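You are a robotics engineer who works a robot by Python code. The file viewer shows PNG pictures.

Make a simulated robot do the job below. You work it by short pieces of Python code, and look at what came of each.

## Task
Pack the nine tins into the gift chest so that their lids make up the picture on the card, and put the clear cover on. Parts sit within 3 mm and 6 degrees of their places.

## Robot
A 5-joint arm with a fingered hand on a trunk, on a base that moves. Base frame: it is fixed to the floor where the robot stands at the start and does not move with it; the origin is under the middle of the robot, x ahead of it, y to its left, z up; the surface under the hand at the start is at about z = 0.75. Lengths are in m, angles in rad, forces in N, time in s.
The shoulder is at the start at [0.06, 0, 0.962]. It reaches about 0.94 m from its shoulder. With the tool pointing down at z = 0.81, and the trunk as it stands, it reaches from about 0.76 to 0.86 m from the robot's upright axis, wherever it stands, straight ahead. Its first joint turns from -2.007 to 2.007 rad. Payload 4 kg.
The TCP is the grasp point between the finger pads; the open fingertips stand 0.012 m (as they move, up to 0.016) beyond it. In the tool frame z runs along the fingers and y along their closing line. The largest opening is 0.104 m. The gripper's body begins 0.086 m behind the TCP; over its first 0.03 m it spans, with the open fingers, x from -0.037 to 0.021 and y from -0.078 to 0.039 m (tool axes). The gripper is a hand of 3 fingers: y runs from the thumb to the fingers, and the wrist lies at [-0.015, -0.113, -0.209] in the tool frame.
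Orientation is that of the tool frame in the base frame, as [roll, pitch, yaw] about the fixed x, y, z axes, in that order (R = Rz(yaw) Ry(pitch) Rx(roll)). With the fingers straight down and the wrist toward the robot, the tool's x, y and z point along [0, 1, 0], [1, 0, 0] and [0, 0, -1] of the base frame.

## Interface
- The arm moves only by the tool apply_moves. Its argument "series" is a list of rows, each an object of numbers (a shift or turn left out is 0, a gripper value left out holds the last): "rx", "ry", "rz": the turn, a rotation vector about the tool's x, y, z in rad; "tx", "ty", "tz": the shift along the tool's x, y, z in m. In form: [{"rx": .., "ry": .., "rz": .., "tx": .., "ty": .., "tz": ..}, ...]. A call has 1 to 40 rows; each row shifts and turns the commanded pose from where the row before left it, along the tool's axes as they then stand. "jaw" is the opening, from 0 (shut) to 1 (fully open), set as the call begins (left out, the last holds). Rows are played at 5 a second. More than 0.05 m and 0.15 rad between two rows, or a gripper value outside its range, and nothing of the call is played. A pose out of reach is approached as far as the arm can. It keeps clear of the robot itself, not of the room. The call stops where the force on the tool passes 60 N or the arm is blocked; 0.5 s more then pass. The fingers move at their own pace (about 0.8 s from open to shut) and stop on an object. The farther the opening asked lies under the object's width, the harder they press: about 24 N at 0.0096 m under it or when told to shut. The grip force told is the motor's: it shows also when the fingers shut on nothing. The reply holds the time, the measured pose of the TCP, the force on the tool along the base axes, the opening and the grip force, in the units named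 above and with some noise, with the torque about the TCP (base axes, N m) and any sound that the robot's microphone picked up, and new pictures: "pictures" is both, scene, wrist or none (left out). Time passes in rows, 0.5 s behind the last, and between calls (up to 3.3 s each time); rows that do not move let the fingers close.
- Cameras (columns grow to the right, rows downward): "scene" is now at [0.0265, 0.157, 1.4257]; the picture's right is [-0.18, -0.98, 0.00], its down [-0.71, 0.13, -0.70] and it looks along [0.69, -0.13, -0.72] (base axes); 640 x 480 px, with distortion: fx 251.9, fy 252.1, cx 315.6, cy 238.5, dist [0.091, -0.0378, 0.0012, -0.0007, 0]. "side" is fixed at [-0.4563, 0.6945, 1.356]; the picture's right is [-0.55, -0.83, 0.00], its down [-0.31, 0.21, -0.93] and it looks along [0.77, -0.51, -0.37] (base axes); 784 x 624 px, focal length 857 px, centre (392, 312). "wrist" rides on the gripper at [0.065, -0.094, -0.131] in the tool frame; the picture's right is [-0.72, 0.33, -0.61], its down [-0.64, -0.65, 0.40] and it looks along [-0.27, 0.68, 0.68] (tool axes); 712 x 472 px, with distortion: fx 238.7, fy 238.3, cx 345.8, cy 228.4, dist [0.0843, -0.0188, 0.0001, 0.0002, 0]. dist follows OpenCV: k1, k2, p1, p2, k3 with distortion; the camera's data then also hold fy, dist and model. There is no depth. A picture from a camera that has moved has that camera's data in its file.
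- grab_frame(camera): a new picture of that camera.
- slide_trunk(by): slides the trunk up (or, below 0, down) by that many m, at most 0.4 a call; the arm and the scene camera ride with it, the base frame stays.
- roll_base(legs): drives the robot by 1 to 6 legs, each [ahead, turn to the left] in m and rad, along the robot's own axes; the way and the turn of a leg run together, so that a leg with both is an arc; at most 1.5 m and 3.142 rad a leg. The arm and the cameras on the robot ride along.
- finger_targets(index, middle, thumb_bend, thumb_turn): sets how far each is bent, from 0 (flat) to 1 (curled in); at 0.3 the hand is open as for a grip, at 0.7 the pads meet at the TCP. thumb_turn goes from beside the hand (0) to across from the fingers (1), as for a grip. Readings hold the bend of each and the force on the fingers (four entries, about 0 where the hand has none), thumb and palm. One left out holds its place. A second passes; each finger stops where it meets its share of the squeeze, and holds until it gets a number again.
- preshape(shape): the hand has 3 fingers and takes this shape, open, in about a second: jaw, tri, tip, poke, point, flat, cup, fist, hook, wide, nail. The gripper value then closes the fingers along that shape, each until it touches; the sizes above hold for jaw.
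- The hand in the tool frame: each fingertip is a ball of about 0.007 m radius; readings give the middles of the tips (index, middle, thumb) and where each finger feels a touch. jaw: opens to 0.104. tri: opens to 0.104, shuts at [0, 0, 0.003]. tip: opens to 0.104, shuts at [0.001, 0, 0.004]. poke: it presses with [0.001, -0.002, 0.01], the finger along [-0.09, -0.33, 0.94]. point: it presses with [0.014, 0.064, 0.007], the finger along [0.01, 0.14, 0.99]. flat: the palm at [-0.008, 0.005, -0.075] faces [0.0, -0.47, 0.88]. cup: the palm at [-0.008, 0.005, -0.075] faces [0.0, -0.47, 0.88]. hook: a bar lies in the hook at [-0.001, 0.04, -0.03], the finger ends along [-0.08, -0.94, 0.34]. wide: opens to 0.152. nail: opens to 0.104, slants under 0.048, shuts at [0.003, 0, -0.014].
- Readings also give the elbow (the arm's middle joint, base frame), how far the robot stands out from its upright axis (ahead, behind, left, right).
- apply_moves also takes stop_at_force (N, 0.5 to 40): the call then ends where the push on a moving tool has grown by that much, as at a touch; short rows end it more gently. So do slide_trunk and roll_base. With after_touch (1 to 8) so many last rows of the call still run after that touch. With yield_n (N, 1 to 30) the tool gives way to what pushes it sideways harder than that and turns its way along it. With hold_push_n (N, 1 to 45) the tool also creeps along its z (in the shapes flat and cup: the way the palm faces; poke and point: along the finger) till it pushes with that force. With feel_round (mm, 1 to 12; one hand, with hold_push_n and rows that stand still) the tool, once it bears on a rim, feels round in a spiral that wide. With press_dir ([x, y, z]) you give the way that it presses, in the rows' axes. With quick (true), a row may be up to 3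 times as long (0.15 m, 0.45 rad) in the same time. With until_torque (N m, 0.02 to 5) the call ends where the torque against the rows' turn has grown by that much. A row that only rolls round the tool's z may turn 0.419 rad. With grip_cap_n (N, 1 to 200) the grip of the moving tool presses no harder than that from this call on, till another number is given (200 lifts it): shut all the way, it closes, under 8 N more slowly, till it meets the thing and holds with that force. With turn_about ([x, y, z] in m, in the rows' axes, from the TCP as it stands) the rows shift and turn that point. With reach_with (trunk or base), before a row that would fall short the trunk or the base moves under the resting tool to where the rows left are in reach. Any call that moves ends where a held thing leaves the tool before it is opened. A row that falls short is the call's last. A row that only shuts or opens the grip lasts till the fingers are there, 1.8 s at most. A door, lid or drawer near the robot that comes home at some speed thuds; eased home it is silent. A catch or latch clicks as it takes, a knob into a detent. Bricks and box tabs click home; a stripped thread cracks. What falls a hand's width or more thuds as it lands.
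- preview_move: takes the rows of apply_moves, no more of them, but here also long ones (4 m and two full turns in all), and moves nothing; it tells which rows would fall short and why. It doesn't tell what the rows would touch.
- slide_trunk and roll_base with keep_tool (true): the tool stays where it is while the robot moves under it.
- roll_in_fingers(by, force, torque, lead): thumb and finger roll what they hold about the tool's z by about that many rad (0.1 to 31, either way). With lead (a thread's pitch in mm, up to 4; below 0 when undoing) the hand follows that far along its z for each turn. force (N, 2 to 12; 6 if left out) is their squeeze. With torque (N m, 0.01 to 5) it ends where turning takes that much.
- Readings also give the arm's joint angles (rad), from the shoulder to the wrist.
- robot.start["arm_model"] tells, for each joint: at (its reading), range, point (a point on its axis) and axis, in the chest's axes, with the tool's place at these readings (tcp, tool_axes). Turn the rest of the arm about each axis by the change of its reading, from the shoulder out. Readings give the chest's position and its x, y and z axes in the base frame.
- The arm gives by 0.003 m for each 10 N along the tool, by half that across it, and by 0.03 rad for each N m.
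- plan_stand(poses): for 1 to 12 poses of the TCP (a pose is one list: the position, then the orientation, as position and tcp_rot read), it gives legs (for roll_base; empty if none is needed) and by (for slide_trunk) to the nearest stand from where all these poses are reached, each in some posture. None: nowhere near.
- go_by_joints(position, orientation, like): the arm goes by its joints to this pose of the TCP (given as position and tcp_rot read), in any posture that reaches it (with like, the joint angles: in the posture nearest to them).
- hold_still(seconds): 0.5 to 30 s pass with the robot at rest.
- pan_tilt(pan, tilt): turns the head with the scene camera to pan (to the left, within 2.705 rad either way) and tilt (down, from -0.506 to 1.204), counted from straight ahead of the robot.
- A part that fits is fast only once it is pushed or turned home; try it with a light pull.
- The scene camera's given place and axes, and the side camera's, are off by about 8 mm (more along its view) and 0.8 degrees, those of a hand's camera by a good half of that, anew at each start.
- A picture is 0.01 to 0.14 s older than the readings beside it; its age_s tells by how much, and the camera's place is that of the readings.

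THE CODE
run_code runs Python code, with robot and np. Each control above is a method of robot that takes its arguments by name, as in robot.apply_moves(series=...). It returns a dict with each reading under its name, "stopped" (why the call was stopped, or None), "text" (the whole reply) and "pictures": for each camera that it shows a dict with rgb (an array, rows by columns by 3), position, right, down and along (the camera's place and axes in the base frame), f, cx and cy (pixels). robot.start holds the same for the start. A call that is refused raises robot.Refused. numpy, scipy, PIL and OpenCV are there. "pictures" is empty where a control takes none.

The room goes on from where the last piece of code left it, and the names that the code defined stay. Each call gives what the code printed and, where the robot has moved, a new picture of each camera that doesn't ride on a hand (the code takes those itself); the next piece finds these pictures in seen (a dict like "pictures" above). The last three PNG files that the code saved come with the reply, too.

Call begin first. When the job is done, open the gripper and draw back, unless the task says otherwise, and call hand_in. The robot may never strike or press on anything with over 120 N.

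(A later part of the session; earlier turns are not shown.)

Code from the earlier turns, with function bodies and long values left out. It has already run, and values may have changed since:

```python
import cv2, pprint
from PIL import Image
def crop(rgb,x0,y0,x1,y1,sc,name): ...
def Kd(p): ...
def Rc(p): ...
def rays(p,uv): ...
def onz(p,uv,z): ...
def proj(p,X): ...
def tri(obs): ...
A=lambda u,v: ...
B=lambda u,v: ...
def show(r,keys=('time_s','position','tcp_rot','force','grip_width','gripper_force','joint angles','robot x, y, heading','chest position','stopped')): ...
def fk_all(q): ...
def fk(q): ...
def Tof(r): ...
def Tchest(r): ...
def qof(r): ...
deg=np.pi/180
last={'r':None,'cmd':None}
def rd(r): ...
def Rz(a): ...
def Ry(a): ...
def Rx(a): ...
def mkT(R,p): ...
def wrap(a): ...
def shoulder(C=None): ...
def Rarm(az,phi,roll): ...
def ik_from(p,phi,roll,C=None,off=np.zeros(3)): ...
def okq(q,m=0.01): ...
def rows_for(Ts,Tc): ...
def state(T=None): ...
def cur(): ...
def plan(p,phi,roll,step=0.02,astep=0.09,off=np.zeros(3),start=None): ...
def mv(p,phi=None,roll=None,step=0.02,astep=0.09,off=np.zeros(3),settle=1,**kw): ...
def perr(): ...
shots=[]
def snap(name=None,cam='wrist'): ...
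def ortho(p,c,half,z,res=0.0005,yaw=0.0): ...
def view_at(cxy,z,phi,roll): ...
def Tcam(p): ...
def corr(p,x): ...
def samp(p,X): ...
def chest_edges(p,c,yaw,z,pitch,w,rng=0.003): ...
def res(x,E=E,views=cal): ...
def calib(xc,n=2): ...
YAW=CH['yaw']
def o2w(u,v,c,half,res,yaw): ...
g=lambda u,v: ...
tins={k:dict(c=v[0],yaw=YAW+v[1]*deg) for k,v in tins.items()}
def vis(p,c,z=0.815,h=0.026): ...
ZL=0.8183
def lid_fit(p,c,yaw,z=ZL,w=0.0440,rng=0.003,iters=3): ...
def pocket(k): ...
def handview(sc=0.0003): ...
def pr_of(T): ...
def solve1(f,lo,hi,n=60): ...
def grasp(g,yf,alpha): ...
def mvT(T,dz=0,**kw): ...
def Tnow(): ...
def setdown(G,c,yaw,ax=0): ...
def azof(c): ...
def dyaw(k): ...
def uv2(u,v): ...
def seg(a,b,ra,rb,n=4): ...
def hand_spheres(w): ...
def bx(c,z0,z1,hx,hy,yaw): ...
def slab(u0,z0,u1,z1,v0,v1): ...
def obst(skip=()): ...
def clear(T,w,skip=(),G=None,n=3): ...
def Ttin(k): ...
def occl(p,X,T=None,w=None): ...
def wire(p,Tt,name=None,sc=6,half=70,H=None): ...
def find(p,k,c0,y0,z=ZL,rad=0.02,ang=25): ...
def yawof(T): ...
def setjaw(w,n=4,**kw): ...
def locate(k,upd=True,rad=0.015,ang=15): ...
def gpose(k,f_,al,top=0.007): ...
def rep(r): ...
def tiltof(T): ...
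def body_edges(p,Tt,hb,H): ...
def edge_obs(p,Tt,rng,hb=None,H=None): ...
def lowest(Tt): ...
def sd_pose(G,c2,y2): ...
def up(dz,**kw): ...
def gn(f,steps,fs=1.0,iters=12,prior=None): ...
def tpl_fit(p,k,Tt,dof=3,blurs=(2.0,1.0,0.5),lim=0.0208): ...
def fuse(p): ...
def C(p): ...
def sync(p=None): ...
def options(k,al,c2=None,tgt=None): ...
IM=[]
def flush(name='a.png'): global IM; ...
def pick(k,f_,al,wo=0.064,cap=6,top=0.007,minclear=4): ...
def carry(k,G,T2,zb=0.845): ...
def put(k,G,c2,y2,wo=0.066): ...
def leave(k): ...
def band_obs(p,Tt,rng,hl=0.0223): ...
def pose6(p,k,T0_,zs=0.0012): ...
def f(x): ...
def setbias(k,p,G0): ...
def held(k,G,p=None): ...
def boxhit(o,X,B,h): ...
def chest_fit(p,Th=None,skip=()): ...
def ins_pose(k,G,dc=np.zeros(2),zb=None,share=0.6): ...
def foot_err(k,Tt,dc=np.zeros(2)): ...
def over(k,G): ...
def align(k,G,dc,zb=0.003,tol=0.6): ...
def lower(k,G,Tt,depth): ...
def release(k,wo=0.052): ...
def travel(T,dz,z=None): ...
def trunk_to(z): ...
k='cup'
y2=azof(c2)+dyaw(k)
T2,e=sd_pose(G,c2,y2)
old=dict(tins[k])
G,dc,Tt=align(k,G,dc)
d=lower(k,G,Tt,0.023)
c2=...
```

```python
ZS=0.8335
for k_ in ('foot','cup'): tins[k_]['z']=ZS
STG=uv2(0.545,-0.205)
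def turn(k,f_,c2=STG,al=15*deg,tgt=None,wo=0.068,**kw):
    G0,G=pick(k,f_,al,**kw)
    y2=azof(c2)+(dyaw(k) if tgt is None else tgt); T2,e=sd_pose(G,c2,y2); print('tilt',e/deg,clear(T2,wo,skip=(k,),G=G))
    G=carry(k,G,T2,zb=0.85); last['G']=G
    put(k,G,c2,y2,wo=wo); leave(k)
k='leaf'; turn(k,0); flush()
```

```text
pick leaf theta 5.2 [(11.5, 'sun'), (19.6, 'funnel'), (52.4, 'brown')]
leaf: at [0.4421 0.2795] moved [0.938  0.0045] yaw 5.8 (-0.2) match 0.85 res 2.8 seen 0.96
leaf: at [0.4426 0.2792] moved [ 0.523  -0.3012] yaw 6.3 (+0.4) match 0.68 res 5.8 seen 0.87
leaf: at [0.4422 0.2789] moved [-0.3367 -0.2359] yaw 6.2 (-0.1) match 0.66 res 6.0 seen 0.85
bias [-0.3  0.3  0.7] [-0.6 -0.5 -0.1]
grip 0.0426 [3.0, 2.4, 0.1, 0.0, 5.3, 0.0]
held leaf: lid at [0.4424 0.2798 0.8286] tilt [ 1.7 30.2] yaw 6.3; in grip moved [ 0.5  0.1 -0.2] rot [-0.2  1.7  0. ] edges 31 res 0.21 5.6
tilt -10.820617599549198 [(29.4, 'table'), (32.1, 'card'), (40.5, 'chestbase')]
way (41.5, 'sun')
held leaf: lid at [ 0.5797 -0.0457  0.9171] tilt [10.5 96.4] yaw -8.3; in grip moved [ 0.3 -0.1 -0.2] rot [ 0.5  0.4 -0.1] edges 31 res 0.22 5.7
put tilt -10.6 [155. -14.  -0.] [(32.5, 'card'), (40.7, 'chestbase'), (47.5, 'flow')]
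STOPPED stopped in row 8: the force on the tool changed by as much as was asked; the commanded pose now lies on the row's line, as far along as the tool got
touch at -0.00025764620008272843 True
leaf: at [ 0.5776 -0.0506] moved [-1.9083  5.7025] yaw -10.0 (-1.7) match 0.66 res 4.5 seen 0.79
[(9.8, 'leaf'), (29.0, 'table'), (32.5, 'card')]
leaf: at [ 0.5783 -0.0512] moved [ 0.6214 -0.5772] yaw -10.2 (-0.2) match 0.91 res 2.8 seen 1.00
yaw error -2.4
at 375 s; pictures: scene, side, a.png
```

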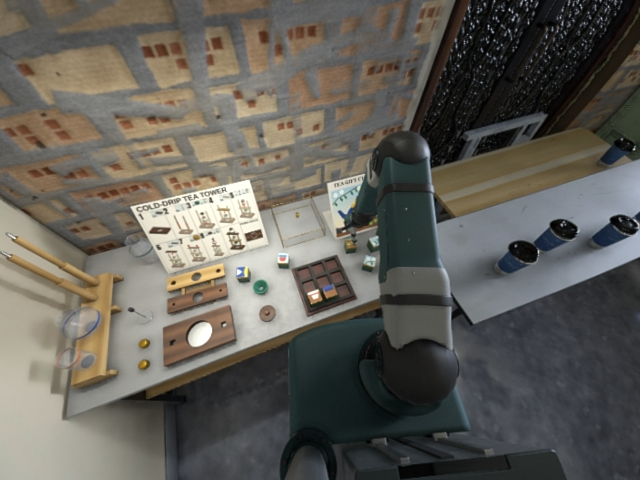

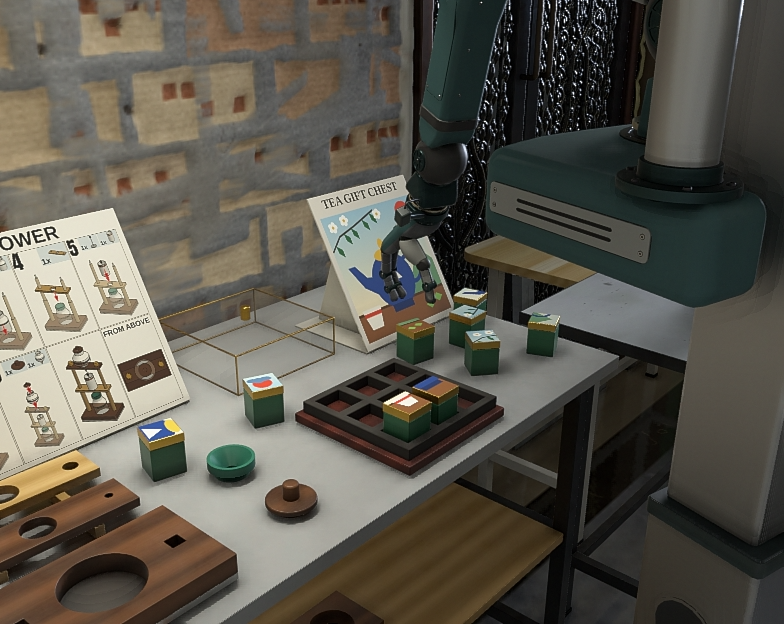

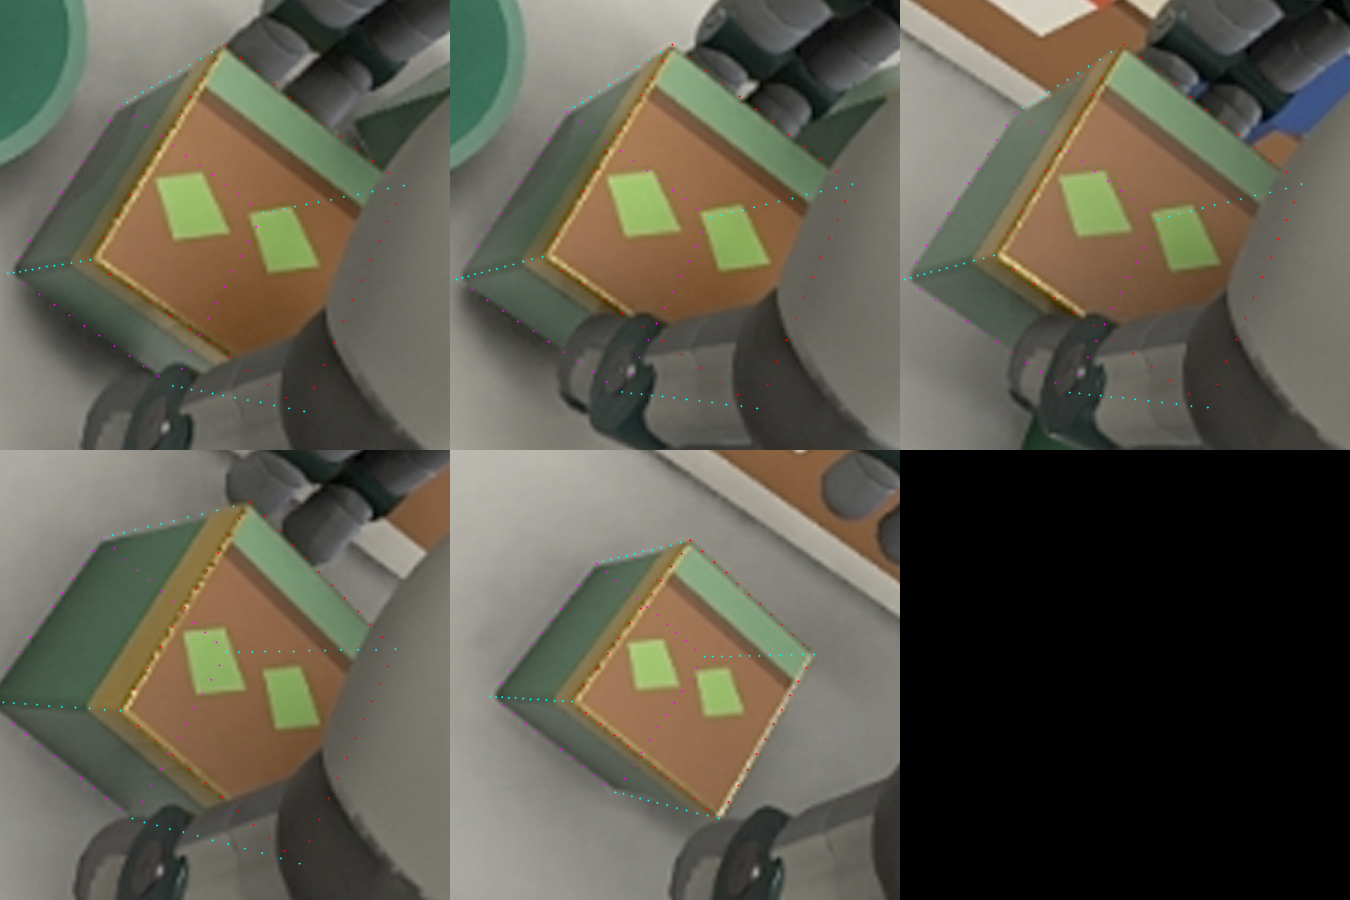

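```python
def insert(k,al=8*deg,depth=0.023,top=0.007,go=True):
    G0,G=pick(k,0,al,top=top)
    G,dc=over(k,G); last['G']=G
    G,dc,Tt=align(k,G,dc,tol=0.75); last['G']=G; last['Tt']=Tt
    fe=foot_err(k,Tt)[2]/1000
    print([(d,clear(mkT(np.eye(3),[0,0,-fe-d])@Tnow(),0.051,skip=(k,'table'),n=2)) for d in (0.008,0.012,0.018)])
    if not go: return G,Tt
    d=lower(k,G,Tt,depth); assert d>min(15,depth*1000-3)
    release(k)
insert('leaf'); flush()
```

```text
pick leaf theta -6.2 [(37.1, 'card'), (46.3, 'flow'), (58.9, 'chestbase')]
leaf: at [ 0.5771 -0.0496] moved [-1.1572  1.6164] yaw -10.4 (-0.2) match 0.90 res 2.5 seen 1.00
leaf: at [ 0.5778 -0.0511] moved [ 0.744  -1.5049] yaw -10.1 (+0.3) match 0.70 res 4.0 seen 0.85
leaf: at [ 0.5776 -0.0507] moved [-0.2299  0.3902] yaw -10.1 (-0.0) match 0.72 res 4.0 seen 0.86
bias [-0.1  0.1  0.2] [-0.5 -0.4 -0.1]
grip 0.04 [3.8, 2.4, 0.1, 0.0, 6.1, 0.1]
held leaf: lid at [ 0.5779 -0.0502  0.8282] tilt [  1.7 -34.4] yaw -10.1; in grip moved [ 0.9 -0.   0.1] rot [ 1.1  1.3 -0. ] edges 36 res 0.49 4.6
insert tilt -0.4 yaw -0.5 [149. -15.   0.]
way (29.1, 'foot')
held leaf: lid at [0.376  0.0118 0.915 ] tilt [  0.3 116.2] yaw -1.6; in grip moved [ 0.  -0.2 -0.4] rot [ 0.1 -0.3 -1.1] edges 36 res 0.27 4.7
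held leaf: lid at [0.3762 0.0124 0.8579] tilt [  0.4 140.3] yaw 0.2; in grip moved [-0.1 -0.5  0.1] rot [0.3 0.2 1.1] edges 36 res 0.29 4.9
chest seen off by [-0.2 -0.4] -0.08 edges 34 res 0.13
foot off [0.2 0.5 6.4]
held leaf: lid at [0.3776 0.0119 0.8551] tilt [ 0.3 76.1] yaw -0.6; in grip moved [ 0.   0.1 -0.1] rot [-0.1 -0.1 -0.4] edges 36 res 0.23 4.8
chest seen off by [0.7 0.6] -0.07 edges 30 res 0.13
foot off [-0.  -0.9  3.7]
held leaf: lid at [0.3765 0.011  0.8554] tilt [ 0.2 49. ] yaw -0.5; in grip moved [ 0.1 -0.  -0.1] rot [ 0.1 -0.   0.1] edges 36 res 0.44 4.8
chest seen off by [-0.2 -1.3] -0.12 edges 32 res 0.21
foot off [0.  0.1 3.9]
[(0.008, [(25.2, 'foot'), (25.6, 'chest')]), (0.012, [(21.6, 'chest'), (25.2, 'foot')]), (0.018, [(15.6, 'chest'), (25.2, 'foot')])]
STOPPED stopped in row 16: the force on the tool changed by as much as was asked; the commanded pose now lies on the row's line, as far along as the tool got
foot depth 18.4 [0.12, -0.29, 0.24] [3.9, 2.4, 0.0, 0.0, 6.5, 0.0]
open 0.0519 [0.0, 0.0, 0.0, 0.1, 0.1, 0.0] [-0.6, 0.0, 0.0]
leaf: at [0.3774 0.0111] moved [ 0.6281 -0.7031] yaw -0.7 (-0.7) match 0.90 res 2.9 seen 0.98
seat off [ 0.4 -0.8]
at 408 s; pictures: scene, side, a.png
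```

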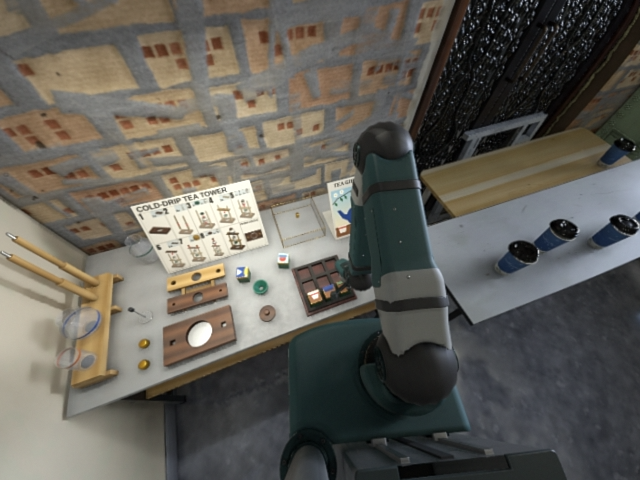

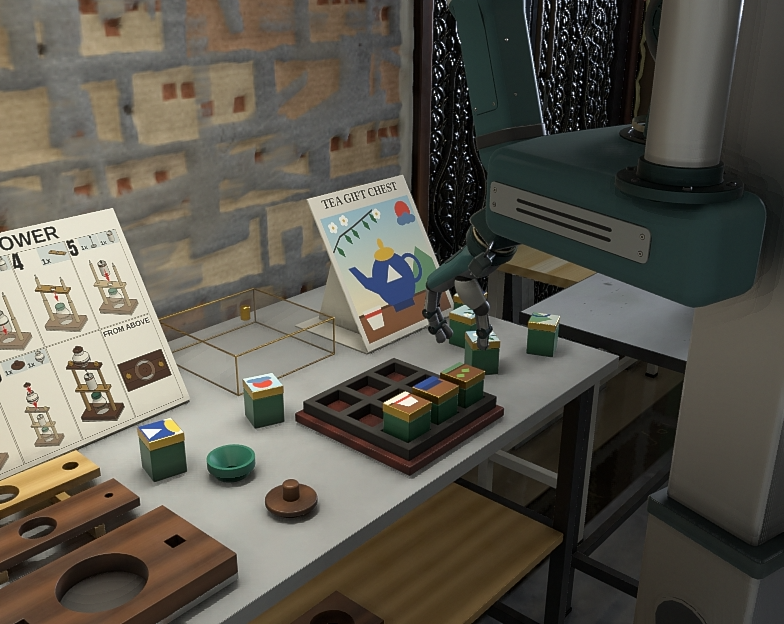

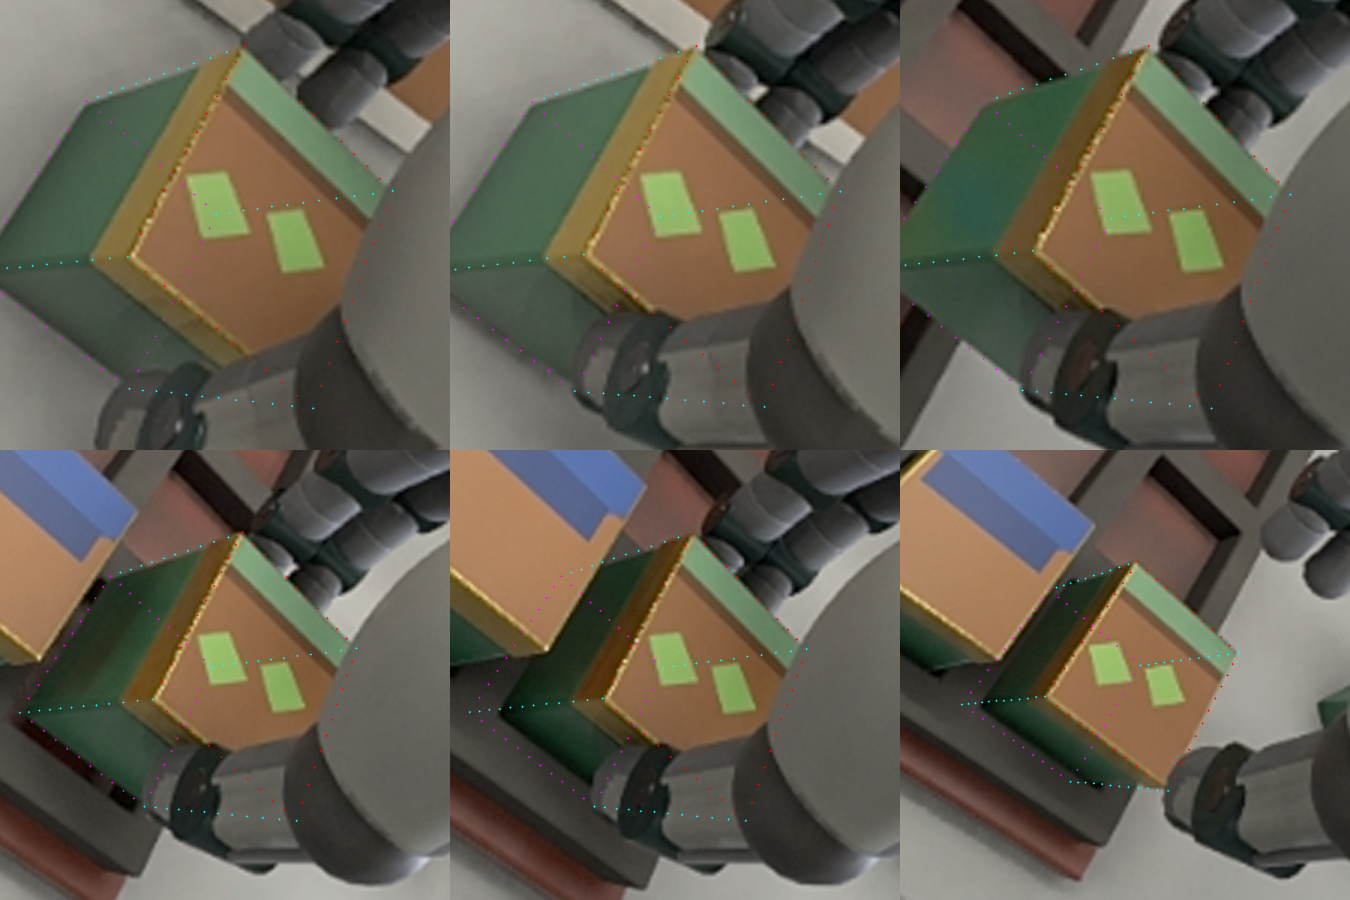

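```python
for k_ in ('handle','spout','pot'):
  for c2 in [uv2(u,v) for u,v in ((0.545,-0.205),(0.375,-0.315),(0.365,-0.25))]:
    print(c2@Rz(YAW)[:2,:2]); options(k_,15*deg,c2)
```

```text
[ 0.545 -0.205]
handle  f1 th    8 phi  157 roll    21 True [(73.9, 'flow')] -> tilt -21.6 phi  188 roll   -92 True [(10.4, 'chestbase')]
handle  f3 th   12 phi  205 roll  -151 True [(48.7, 'flow')] -> tilt  19.1 phi  169 roll    77 True [(-14.4, 'branch')]
[ 0.375 -0.315]
handle  f1 th    8 phi  157 roll    21 True [(73.9, 'flow')] -> tilt -21.7 phi  188 roll   -90 True [(-11.2, 'flow')]
handle  f3 th   12 phi  205 roll  -151 True [(48.7, 'flow')] -> tilt  18.9 phi  169 roll    76 True [(58.1, 'flow')]
[ 0.365 -0.25 ]
handle  f1 th    8 phi  157 roll    21 True [(73.9, 'flow')] -> tilt -21.9 phi  188 roll   -89 True [(9.3, 'flow')]
handle  f3 th   12 phi  205 roll  -151 True [(48.7, 'flow')] -> tilt  18.7 phi  169 roll    75 True [(13.8, 'flow')]
[ 0.545 -0.205]
spout   f0 th  -23 phi  148 roll   -49 True [(17.9, 'card')] -> tilt  25.0 phi  158 roll     4 True [(22.7, 'branch')]
spout   f1 th   26 phi  213 roll  -128 False [(-1.7, 'branch')] -> tilt -30.3 phi  205 roll   -65 False [(10.2, 'card')]
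spout   f2 th  -27 phi  214 roll   126 False [(33.9, 'card')] -> tilt -32.7 phi  203 roll  -166 True [(21.3, 'chest')]
spout   f3 th   20 phi  151 roll    44 True [(9.6, 'branch')] -> tilt  23.9 phi  161 roll   100 True [(-8.4, 'branch')]
[ 0.375 -0.315]
spout   f0 th  -23 phi  148 roll   -49 True [(17.9, 'card')] -> tilt  24.7 phi  158 roll     3 True [(-21.3, 'handle')]
spout   f1 th   26 phi  213 roll  -128 False [(-1.7, 'branch')] -> tilt -30.9 phi  205 roll   -64 True [(-9.9, 'flow')]
spout   f2 th  -27 phi  214 roll   126 False [(33.9, 'card')] -> tilt -33.2 phi  203 roll  -164 True [(-1.4, 'handle')]
spout   f3 th   20 phi  151 roll    44 True [(9.6, 'branch')] -> tilt  23.5 phi  162 roll    99 True [(5.5, 'handle')]
[ 0.365 -0.25 ]
spout   f0 th  -23 phi  148 roll   -49 True [(17.9, 'card')] -> tilt  24.5 phi  158 roll     3 True [(20.8, 'flow')]
spout   f1 th   26 phi  213 roll  -128 False [(-1.7, 'branch')] -> tilt -31.3 phi  205 roll   -63 True [(-10.8, 'flow')]
spout   f2 th  -27 phi  214 roll   126 False [(33.9, 'card')] -> tilt -33.6 phi  203 roll  -163 True [(-4.4, 'flow')]
spout   f3 th   20 phi  151 roll    44 True [(9.6, 'branch')] -> tilt  23.2 phi  162 roll    98 True [(20.3, 'flow')]
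[ 0.545 -0.205]
pot     f0 th  -26 phi  214 roll   127 False [(12.9, 'funnel')] -> tilt  24.4 phi  158 roll    -5 True [(26.2, 'branch')]
pot     f1 th   21 phi  150 roll    45 True [(29.2, 'funnel')] -> tilt -24.9 phi  199 roll   -77 True [(16.2, 'chestbase')]
pot     f2 th  -23 phi  149 roll   -48 True [(6.7, 'planks')] -> tilt -23.5 phi  202 roll  -178 False [(29.8, 'chestbase')]
pot     f3 th   27 phi  214 roll  -126 False [(13.3, 'funnel')] -> tilt  20.9 phi  155 roll    93 True [(-10.3, 'branch')]
[ 0.375 -0.315]
pot     f0 th  -26 phi  214 roll   127 False [(12.9, 'funnel')] -> tilt  24.2 phi  158 roll    -6 True [(-20.8, 'handle')]
pot     f1 th   21 phi  150 roll    45 True [(29.2, 'funnel')] -> tilt -25.3 phi  199 roll   -76 True [(-14.1, 'flow')]
pot     f2 th  -23 phi  149 roll   -48 True [(6.7, 'planks')] -> tilt -23.8 phi  202 roll  -177 False [(-0.5, 'handle')]
pot     f3 th   27 phi  214 roll  -126 False [(13.3, 'funnel')] -> tilt  20.4 phi  155 roll    91 True [(2.4, 'handle')]
[ 0.365 -0.25 ]
pot     f0 th  -26 phi  214 roll   127 False [(12.9, 'funnel')] -> tilt  24.0 phi  158 roll    -6 True [(17.0, 'flow')]
pot     f1 th   21 phi  150 roll    45 True [(29.2, 'funnel')] -> tilt -25.6 phi  199 roll   -75 True [(-0.2, 'flow')]
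pot     f2 th  -23 phi  149 roll   -48 True [(6.7, 'planks')] -> tilt -24.1 phi  202 roll  -176 False [(3.6, 'flow')]
pot     f3 th   27 phi  214 roll  -126 False [(13.3, 'funnel')] -> tilt  19.9 phi  155 roll    90 True [(15.9, 'flow')]
at 408 s; pictures: none, as the robot has not moved
```

```python
k='handle'; turn(k,3,c2=uv2(0.372,-0.305),al=16*deg,wo=0.072); flush()
```

```text
pick handle theta 10.9 [(48.7, 'flow'), (79.7, 'branch'), (110.8, 'spout')]
handle: at [ 0.4856 -0.2437] moved [0.3906 0.5276] yaw -157.9 (-0.1) match 0.82 res 4.0 seen 0.97
handle: at [ 0.4849 -0.2435] moved [-0.6739  0.1815] yaw -157.0 (+0.9) match 0.77 res 9.5 seen 0.86
handle: at [ 0.485  -0.2442] moved [ 0.074  -0.6819] yaw -156.7 (+0.3) match 0.78 res 9.6 seen 0.88
bias [1.8 2.6 8.9] [-1.1  1.2 -0.6]
grip 0.0437 [3.3, 2.1, 0.0, 0.1, 5.4, 0.0]
held handle: lid at [ 0.4874 -0.2427  0.825 ] tilt [  1.9 120.1] yaw -155.8; in grip moved [-0.6 -1.  -2.7] rot [ 1.9 -0.3  0.9] edges 30 res 0.88 7.1
Traceback (most recent call last):
  File "code41", line 2, in <module>
    k='handle'; turn(k,3,c2=uv2(0.372,-0.305),al=16*deg,wo=0.072); flush()
                ~~~~^^^^^^^^^^^^^^^^^^^^^^^^^^^^^^^^^^^^^^^^^^^^^
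  File "code38", line 6, in turn
    G0,G=pick(k,f_,al,**kw)
         ~~~~^^^^^^^^^^^^^^
AssertionError: poor fit
at 426 s; pictures: scene, side
```

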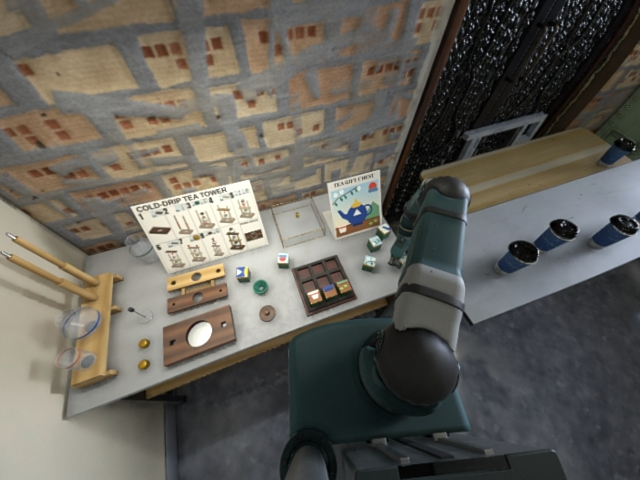

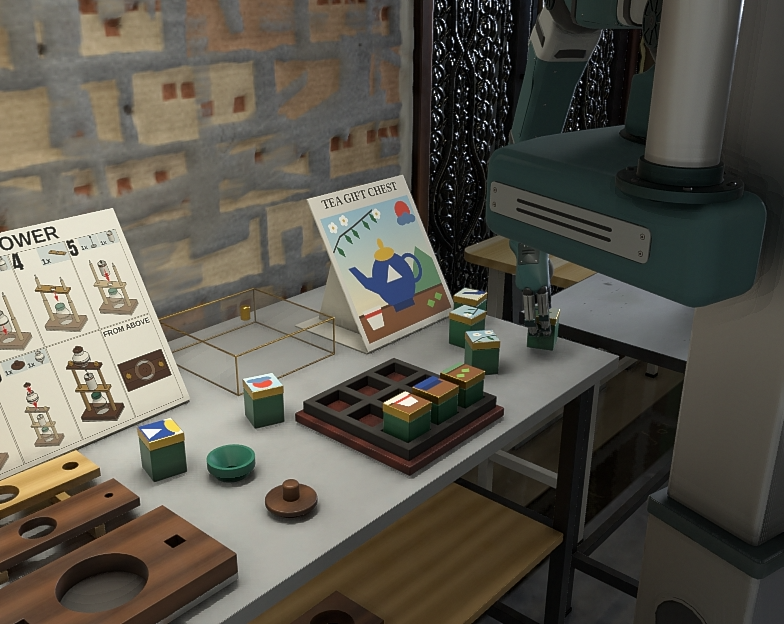

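```python
G0=last['Gref']; q1=C(shots[-2]); q2=C(shots[-1])
a=wire(q1,Tof(q1['r'])@G0,sc=5,half=60); b=wire(q2,Tof(q2['r'])@G0,sc=5,half=60)
c=cv2.resize(tins[k]['tpl'],(600,600)); d=ortho(q1,tins[k]['c'],0.025,ZL,res=0.05/600-1e-9,yaw=tins[k]['yaw'])
Image.fromarray(np.vstack([np.hstack([a,b]),np.hstack([c,d[:600,:600]])])).save('a.png'); IM.clear()
```

```text
at 426 s; pictures: a.png
```

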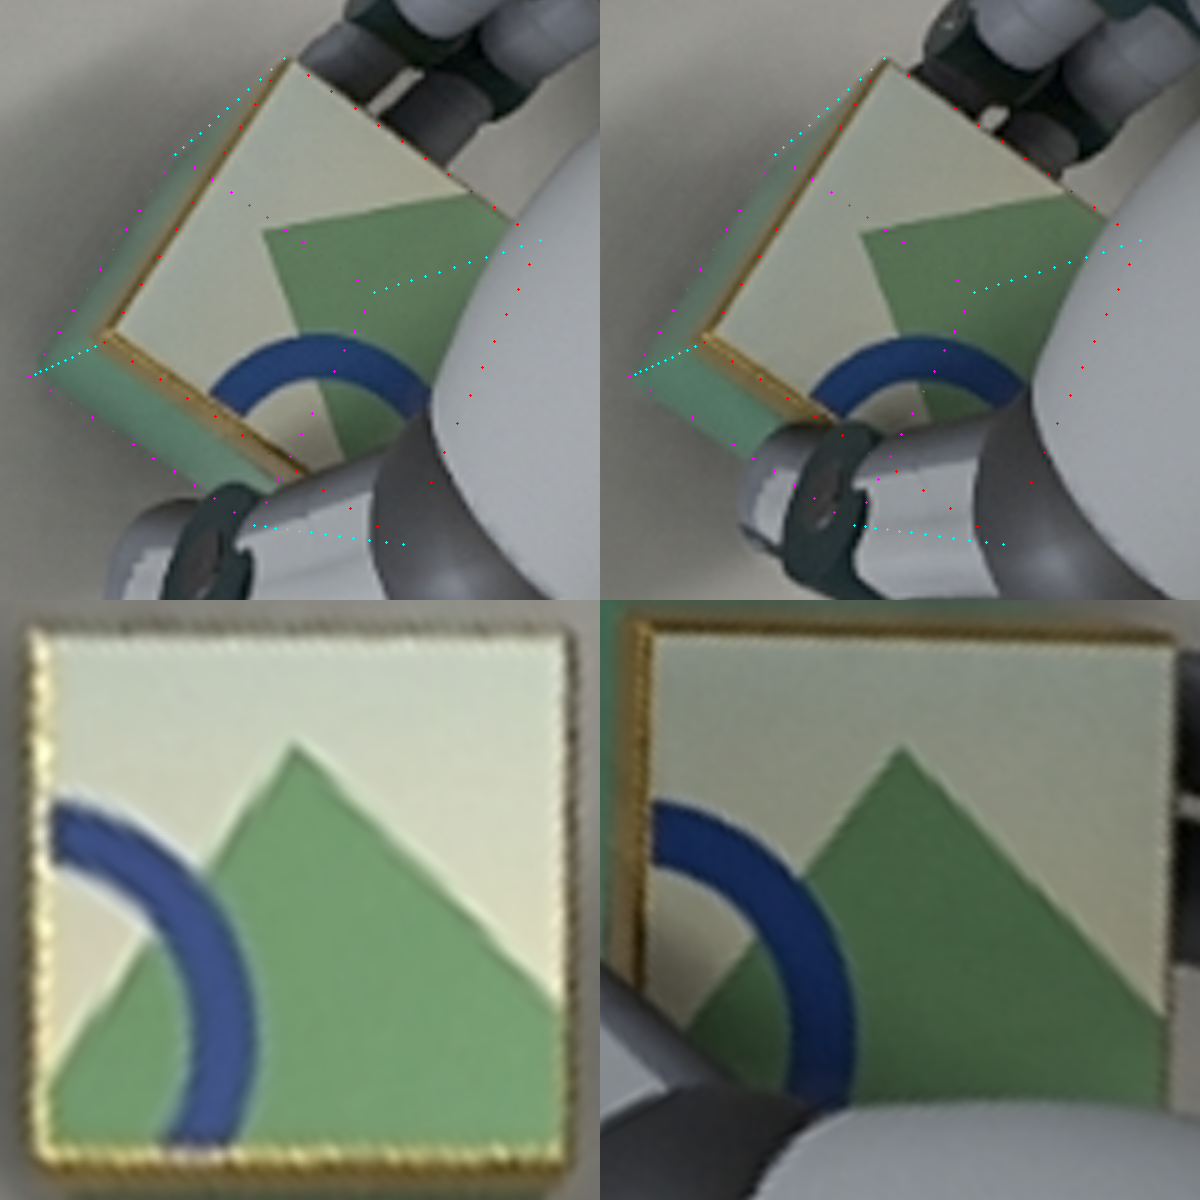

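```python
for fn in ('lib9.py','lib12.py'):
    src=open(fn).read()
    src=src.replace("M=np.c_[v,np.ones(m.sum()),A_[m],B_[m]]","a_=A_[m]*50;b_=B_[m]*50; M=np.c_[v,np.ones(m.sum()),a_,b_,v*a_,v*b_,v*a_*a_,v*b_*b_,v*a_*b_,v*a_**3,v*b_**3,v*a_*a_*b_,v*a_*b_*b_]").replace("zs=0.0012","zs=0.0004")
    open(fn,'w').write(src); exec(src)
Tt,e,fr=tpl_fit(q1,k,Tof(q1['r'])@G0); print(Tt[:3,3],wrap(yawof(Tt)-YAW)/deg,e)
G0=np.linalg.inv(Tof(q1['r']))@Tt; last['Gref']=G0; setbias(k,q1,G0)
p,G=held(k,G0,q2)
Image.fromarray(np.hstack([wire(q1,Tt,sc=5,half=60),wire(p,Tof(p['r'])@G,sc=5,half=60)])).save('a.png')
```

```text
[ 0.4852 -0.2439  0.8183] -157.6227093570136 4.16385693391916
bias [0.1 0.1 0.3] [-0.2  0.4 -0. ]
held handle: lid at [ 0.4877 -0.2437  0.8276] tilt [  1.4 121.4] yaw -157.3; in grip moved [ 0.1  0.2 -0.1] rot [ 1.4 -0.1  0.3] edges 21 res 0.42 3.6
at 426 s; pictures: a.png
```

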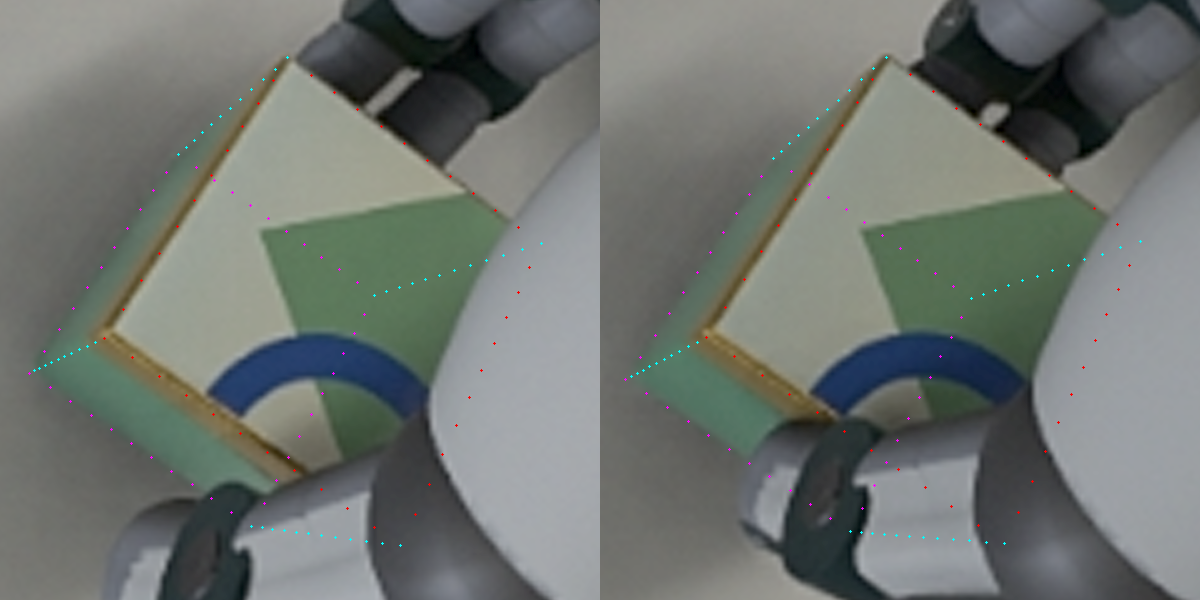

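```python
sync(p); c2=uv2(0.372,-0.305); y2=azof(c2)+dyaw(k); T2,e=sd_pose(G,c2,y2); print('tilt',e/deg,clear(T2,0.072,skip=(k,),G=G))
G=carry(k,G,T2,zb=0.845); put(k,G,c2,y2,wo=0.072); leave(k); flush()
```

```text
tilt 19.4739846126023 [(15.2, 'table'), (50.1, 'flow'), (92.6, 'branch')]
way (66.1, 'flow')
held handle: lid at [ 0.4295 -0.2178  0.9106] tilt [  20.3 -110.1] yaw -32.6; in grip moved [-0.7  0.3 -0.1] rot [ 0.7 -1.6 -0.5] edges 30 res 0.35 4.5
put tilt 20.4 [171.  74.  -0.] [(51.4, 'flow'), (92.7, 'branch'), (141.1, 'chestbase')]
STOPPED stopped in row 11: the force on the tool changed by as much as was asked; the commanded pose now lies on the row's line, as far along as the tool got
touch at -0.002904089982911806 True
handle: at [ 0.4396 -0.1974] moved [1.1077 0.4715] yaw -31.3 (+0.6) match 0.72 res 3.9 seen 0.65
[(4.6, 'handle'), (12.8, 'table'), (50.6, 'flow')]
handle: at [ 0.4403 -0.1977] moved [ 0.6674 -0.3535] yaw -31.5 (-0.3) match 0.89 res 3.6 seen 0.99
yaw error 0.2
at 450 s; pictures: scene, side, a.png
```

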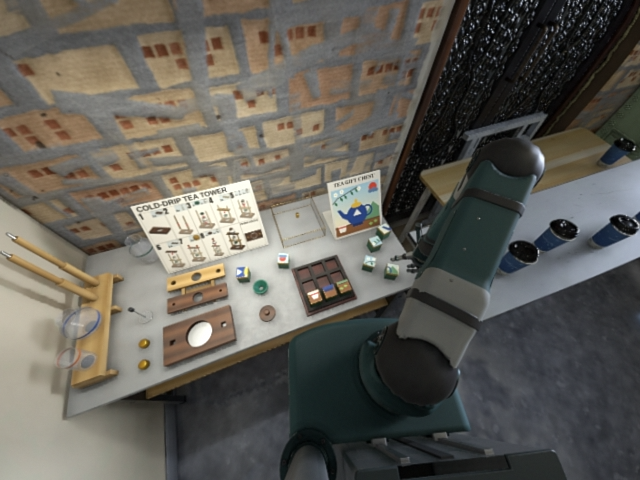

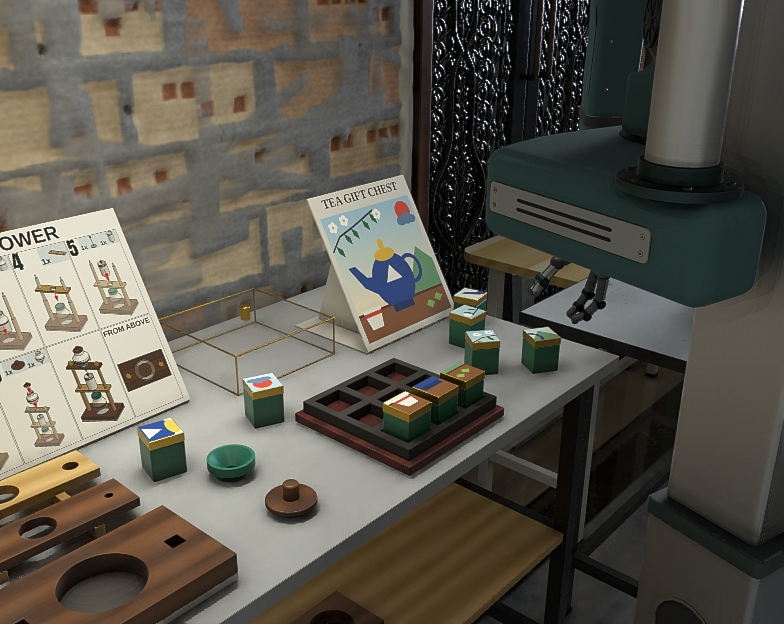

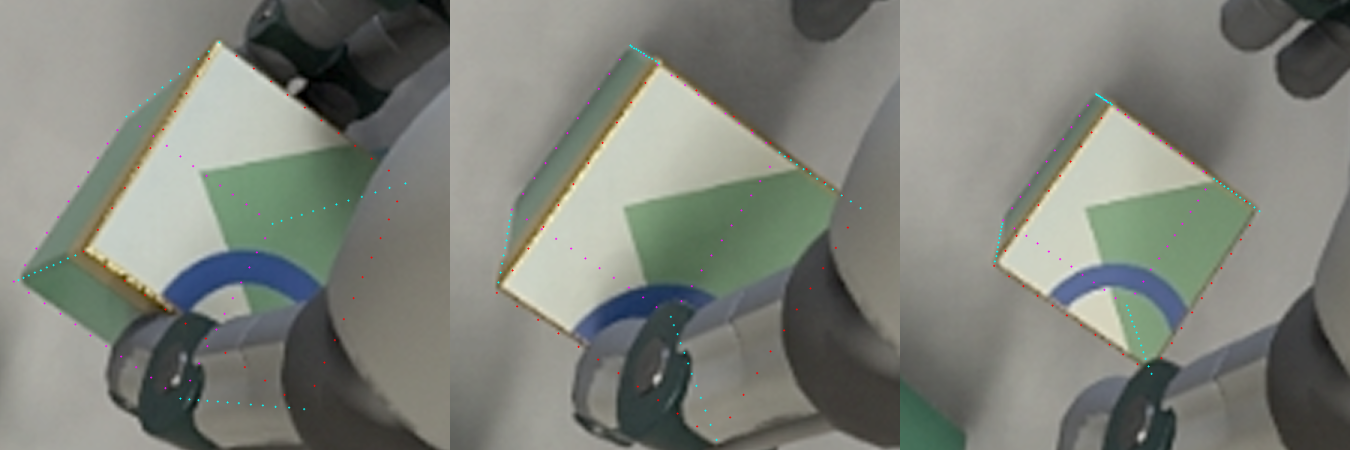

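```python
G,Tt=insert('handle',al=10*deg,top=0.006,go=False); flush(); print(last['r']['fingertips'], G[:3,3], np.linalg.inv(G)@np.r_[last['r']['fingertips'][2],1])
crop(robot.grab_frame(camera='side')['pictures']['side']['rgb'],350,300,520,450,6,'b.png')
```

```text
pick handle theta -6.0 [(54.6, 'flow'), (59.2, 'branch'), (103.4, 'spout')]
handle: at [ 0.4406 -0.197 ] moved [0.3004 0.7205] yaw -31.5 (+0.0) match 0.94 res 2.5 seen 1.00
handle: at [ 0.4404 -0.1975] moved [-0.1164 -0.4778] yaw -31.7 (-0.2) match 0.67 res 6.9 seen 0.85
handle: at [ 0.4402 -0.197 ] moved [-0.2301  0.5011] yaw -31.4 (+0.3) match 0.71 res 6.7 seen 0.88
bias [-1.4  1.5  2.4] [-0.6 -0.5 -0.2]
grip 0.042 [3.4, 2.2, 0.0, 0.1, 5.6, 0.1]
held handle: lid at [ 0.4398 -0.1975  0.828 ] tilt [  0.7 -50.8] yaw -31.9; in grip moved [-0.5 -0.3 -0.4] rot [ 0.4  0.5 -0.5] edges 36 res 0.36 6.2
insert tilt 0.1 yaw 0.1 [152. -13.  -0.]
way (26.9, 'leaf')
held handle: lid at [0.4383 0.0271 0.9184] tilt [ 0.4 -2.3] yaw -0.1; in grip moved [ 0.1 -0.  -0. ] rot [0.1 0.2 0.1] edges 36 res 0.46 5.8
held handle: lid at [0.4358 0.0297 0.8567] tilt [  0.3 -61.6] yaw 0.0; in grip moved [ 0.  -0.1 -0.1] rot [0.1 0.1 0. ] edges 36 res 0.52 5.8
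chest seen off by [-0.6  0.8] 0.01 edges 32 res 0.12
foot off [0.9 1.3 5.3]
held handle: lid at [0.4354 0.0266 0.8563] tilt [   0.4 -167.5] yaw 0.3; in grip moved [ 0. -0. -0.] rot [ 0.1  0.1 -0. ] edges 36 res 0.50 5.8
chest seen off by [ 0.8 -0.7] -0.14 edges 31 res 0.27
foot off [-0.6 -0.1  4.9]
[(0.008, [(-0.3, 'leaf'), (25.2, 'chest')]), (0.012, [(-1.4, 'leaf'), (21.2, 'chest')]), (0.018, [(-2.6, 'leaf'), (15.2, 'chest')])]
[[0.006, 0.0274, 0.0047], [-0.0102, 0.0279, 0.0036], [0.0003, -0.0292, 0.003]] [-0.0028 -0.0027 -0.0076] [-0.0279  0.0023 -0.0066  1.    ]
at 475 s; pictures: scene, side, a.png, b.png
```

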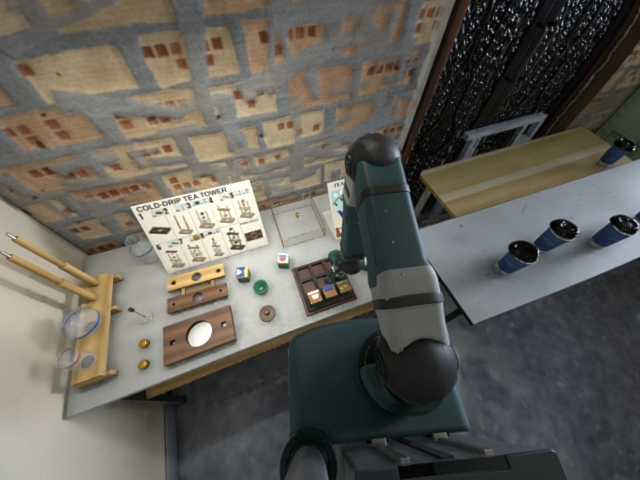

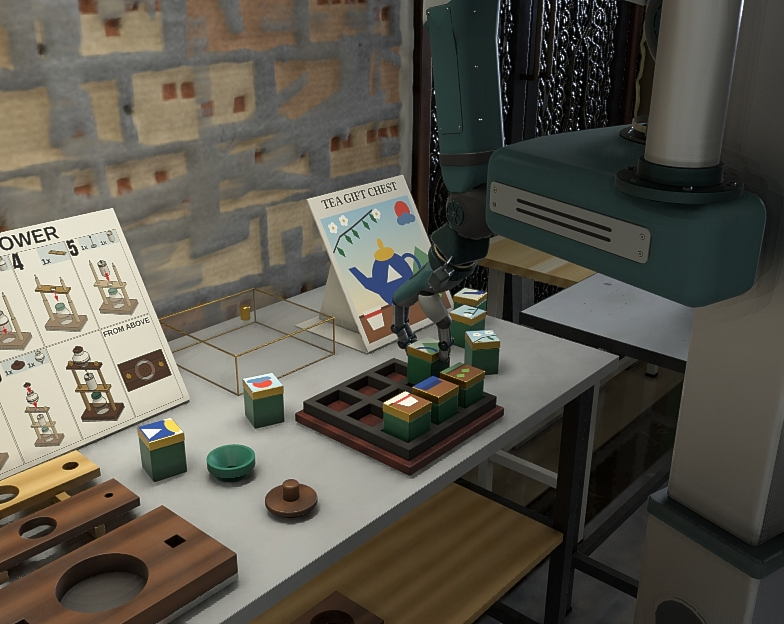

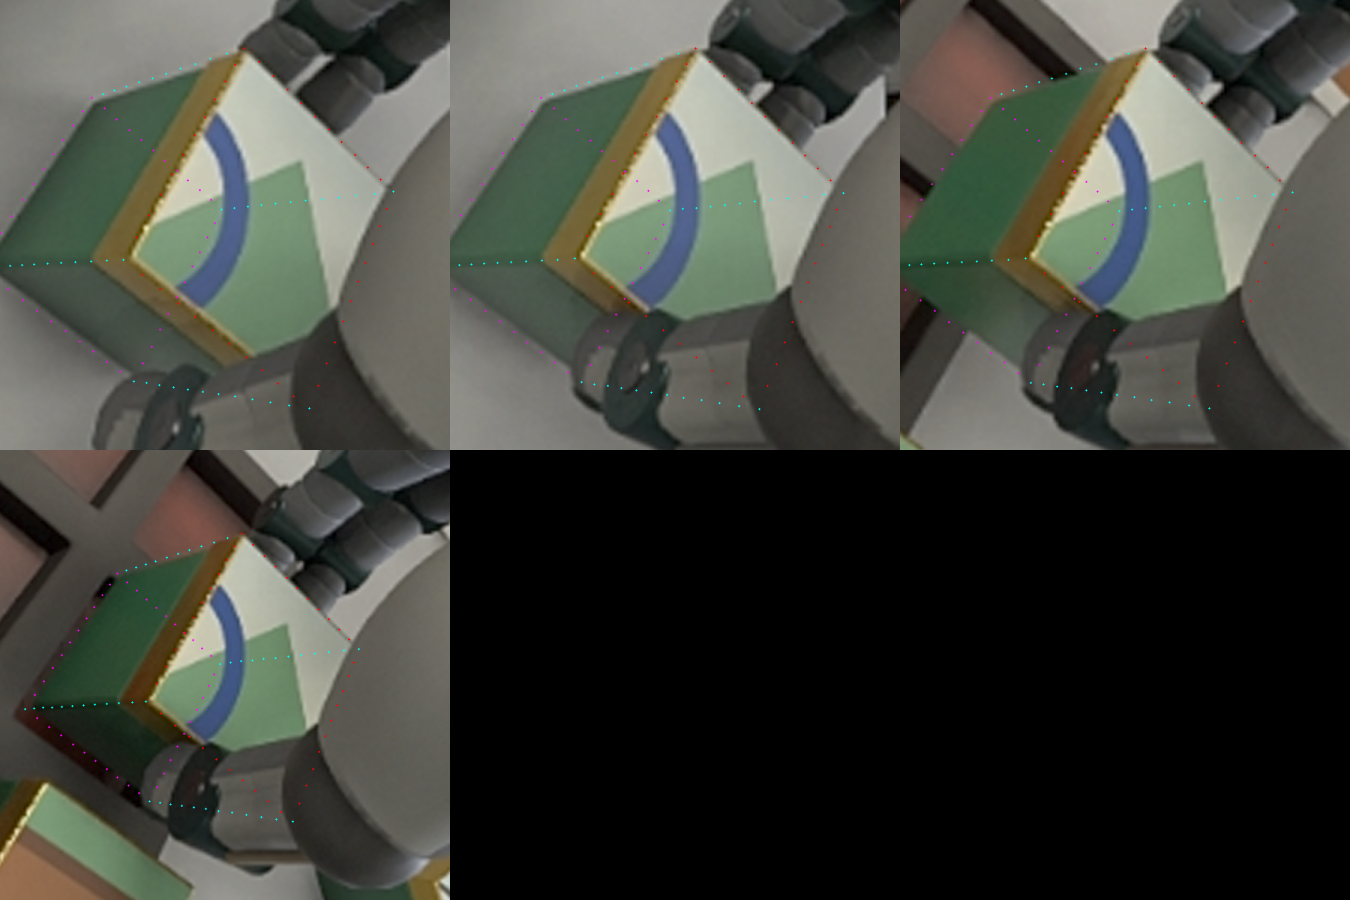

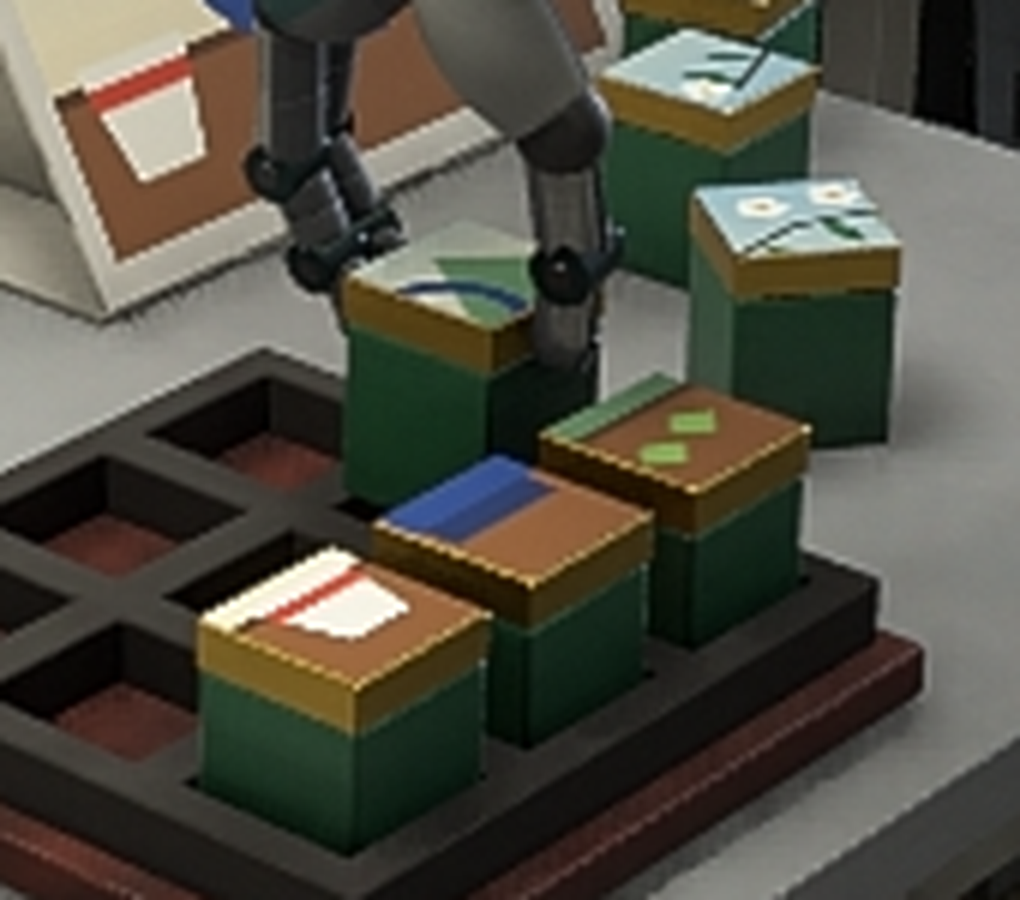

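```python
def release2(k):
    r=rd(robot.finger_targets(index=0.44,middle=0.44)); r=rd(robot.hold_still(seconds=0.6)); print('open',r['fingertips'],r['finger forces'],r['mean force'])
    assert max(r['finger forces'][:2])<0.5
    tins[k].update(c=pocket(k),yaw=YAW,z=ZS)
    r=up(0.016,step=0.002,stop_at_force=3); print(r['fingertips'],r['finger forces']); assert not r['stopped']
    r=up(0.045,step=0.015); r=setjaw(0.06); p,Tt=locate(k,rad=0.006,ang=6); sync(p); IM.append(wire(p,Tt,sc=4,half=75))
    print('seat off',np.round((Tt[:2,3]-pocket(k))@Rz(YAW)[:2,:2]*1000,1))
k='handle'
mv(cur()[0]+np.r_[uv2(0.0008,0),0]); Tt=Tnow()@G
d=lower(k,G,Tt,0.023); print(last['r']['text'].split('touch:')[-1].split('\n')[0]); assert d>15
release2(k); flush()
```

```text
STOPPED stopped in row 17: the force on the tool changed by as much as was asked; the commanded pose now lies on the row's line, as far along as the tool got
foot depth 17.5 [0.38, -0.69, 1.13] [3.0, 2.4, 0.0, 0.0, 5.5, 0.0]
 [[0.0068, 0.0219, 0.0049], [-0.0114, 0.0217, 0.0048], [-0.0001, -0.0237, 0.0019]]
open [[0.0057, 0.0387, 0.0048], [-0.0106, 0.0405, 0.0035], [-0.0003, -0.0298, 0.0028]] [0.1, 0.0, 0.0, 0.0, 0.5, 0.0] [-0.78, -0.41, 0.05]
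[[0.0066, 0.0398, 0.0052], [-0.0106, 0.0405, 0.0035], [-0.0003, -0.0297, 0.0031]] [0.0, 0.0, 0.0, 0.0, 0.1, 0.0]
handle: at [0.4353 0.0289] moved [-0.346   1.1836] yaw 0.2 (+0.2) match 0.97 res 2.6 seen 1.00
seat off [-0.   1.2]
at 487 s; pictures: scene, side, a.png
```

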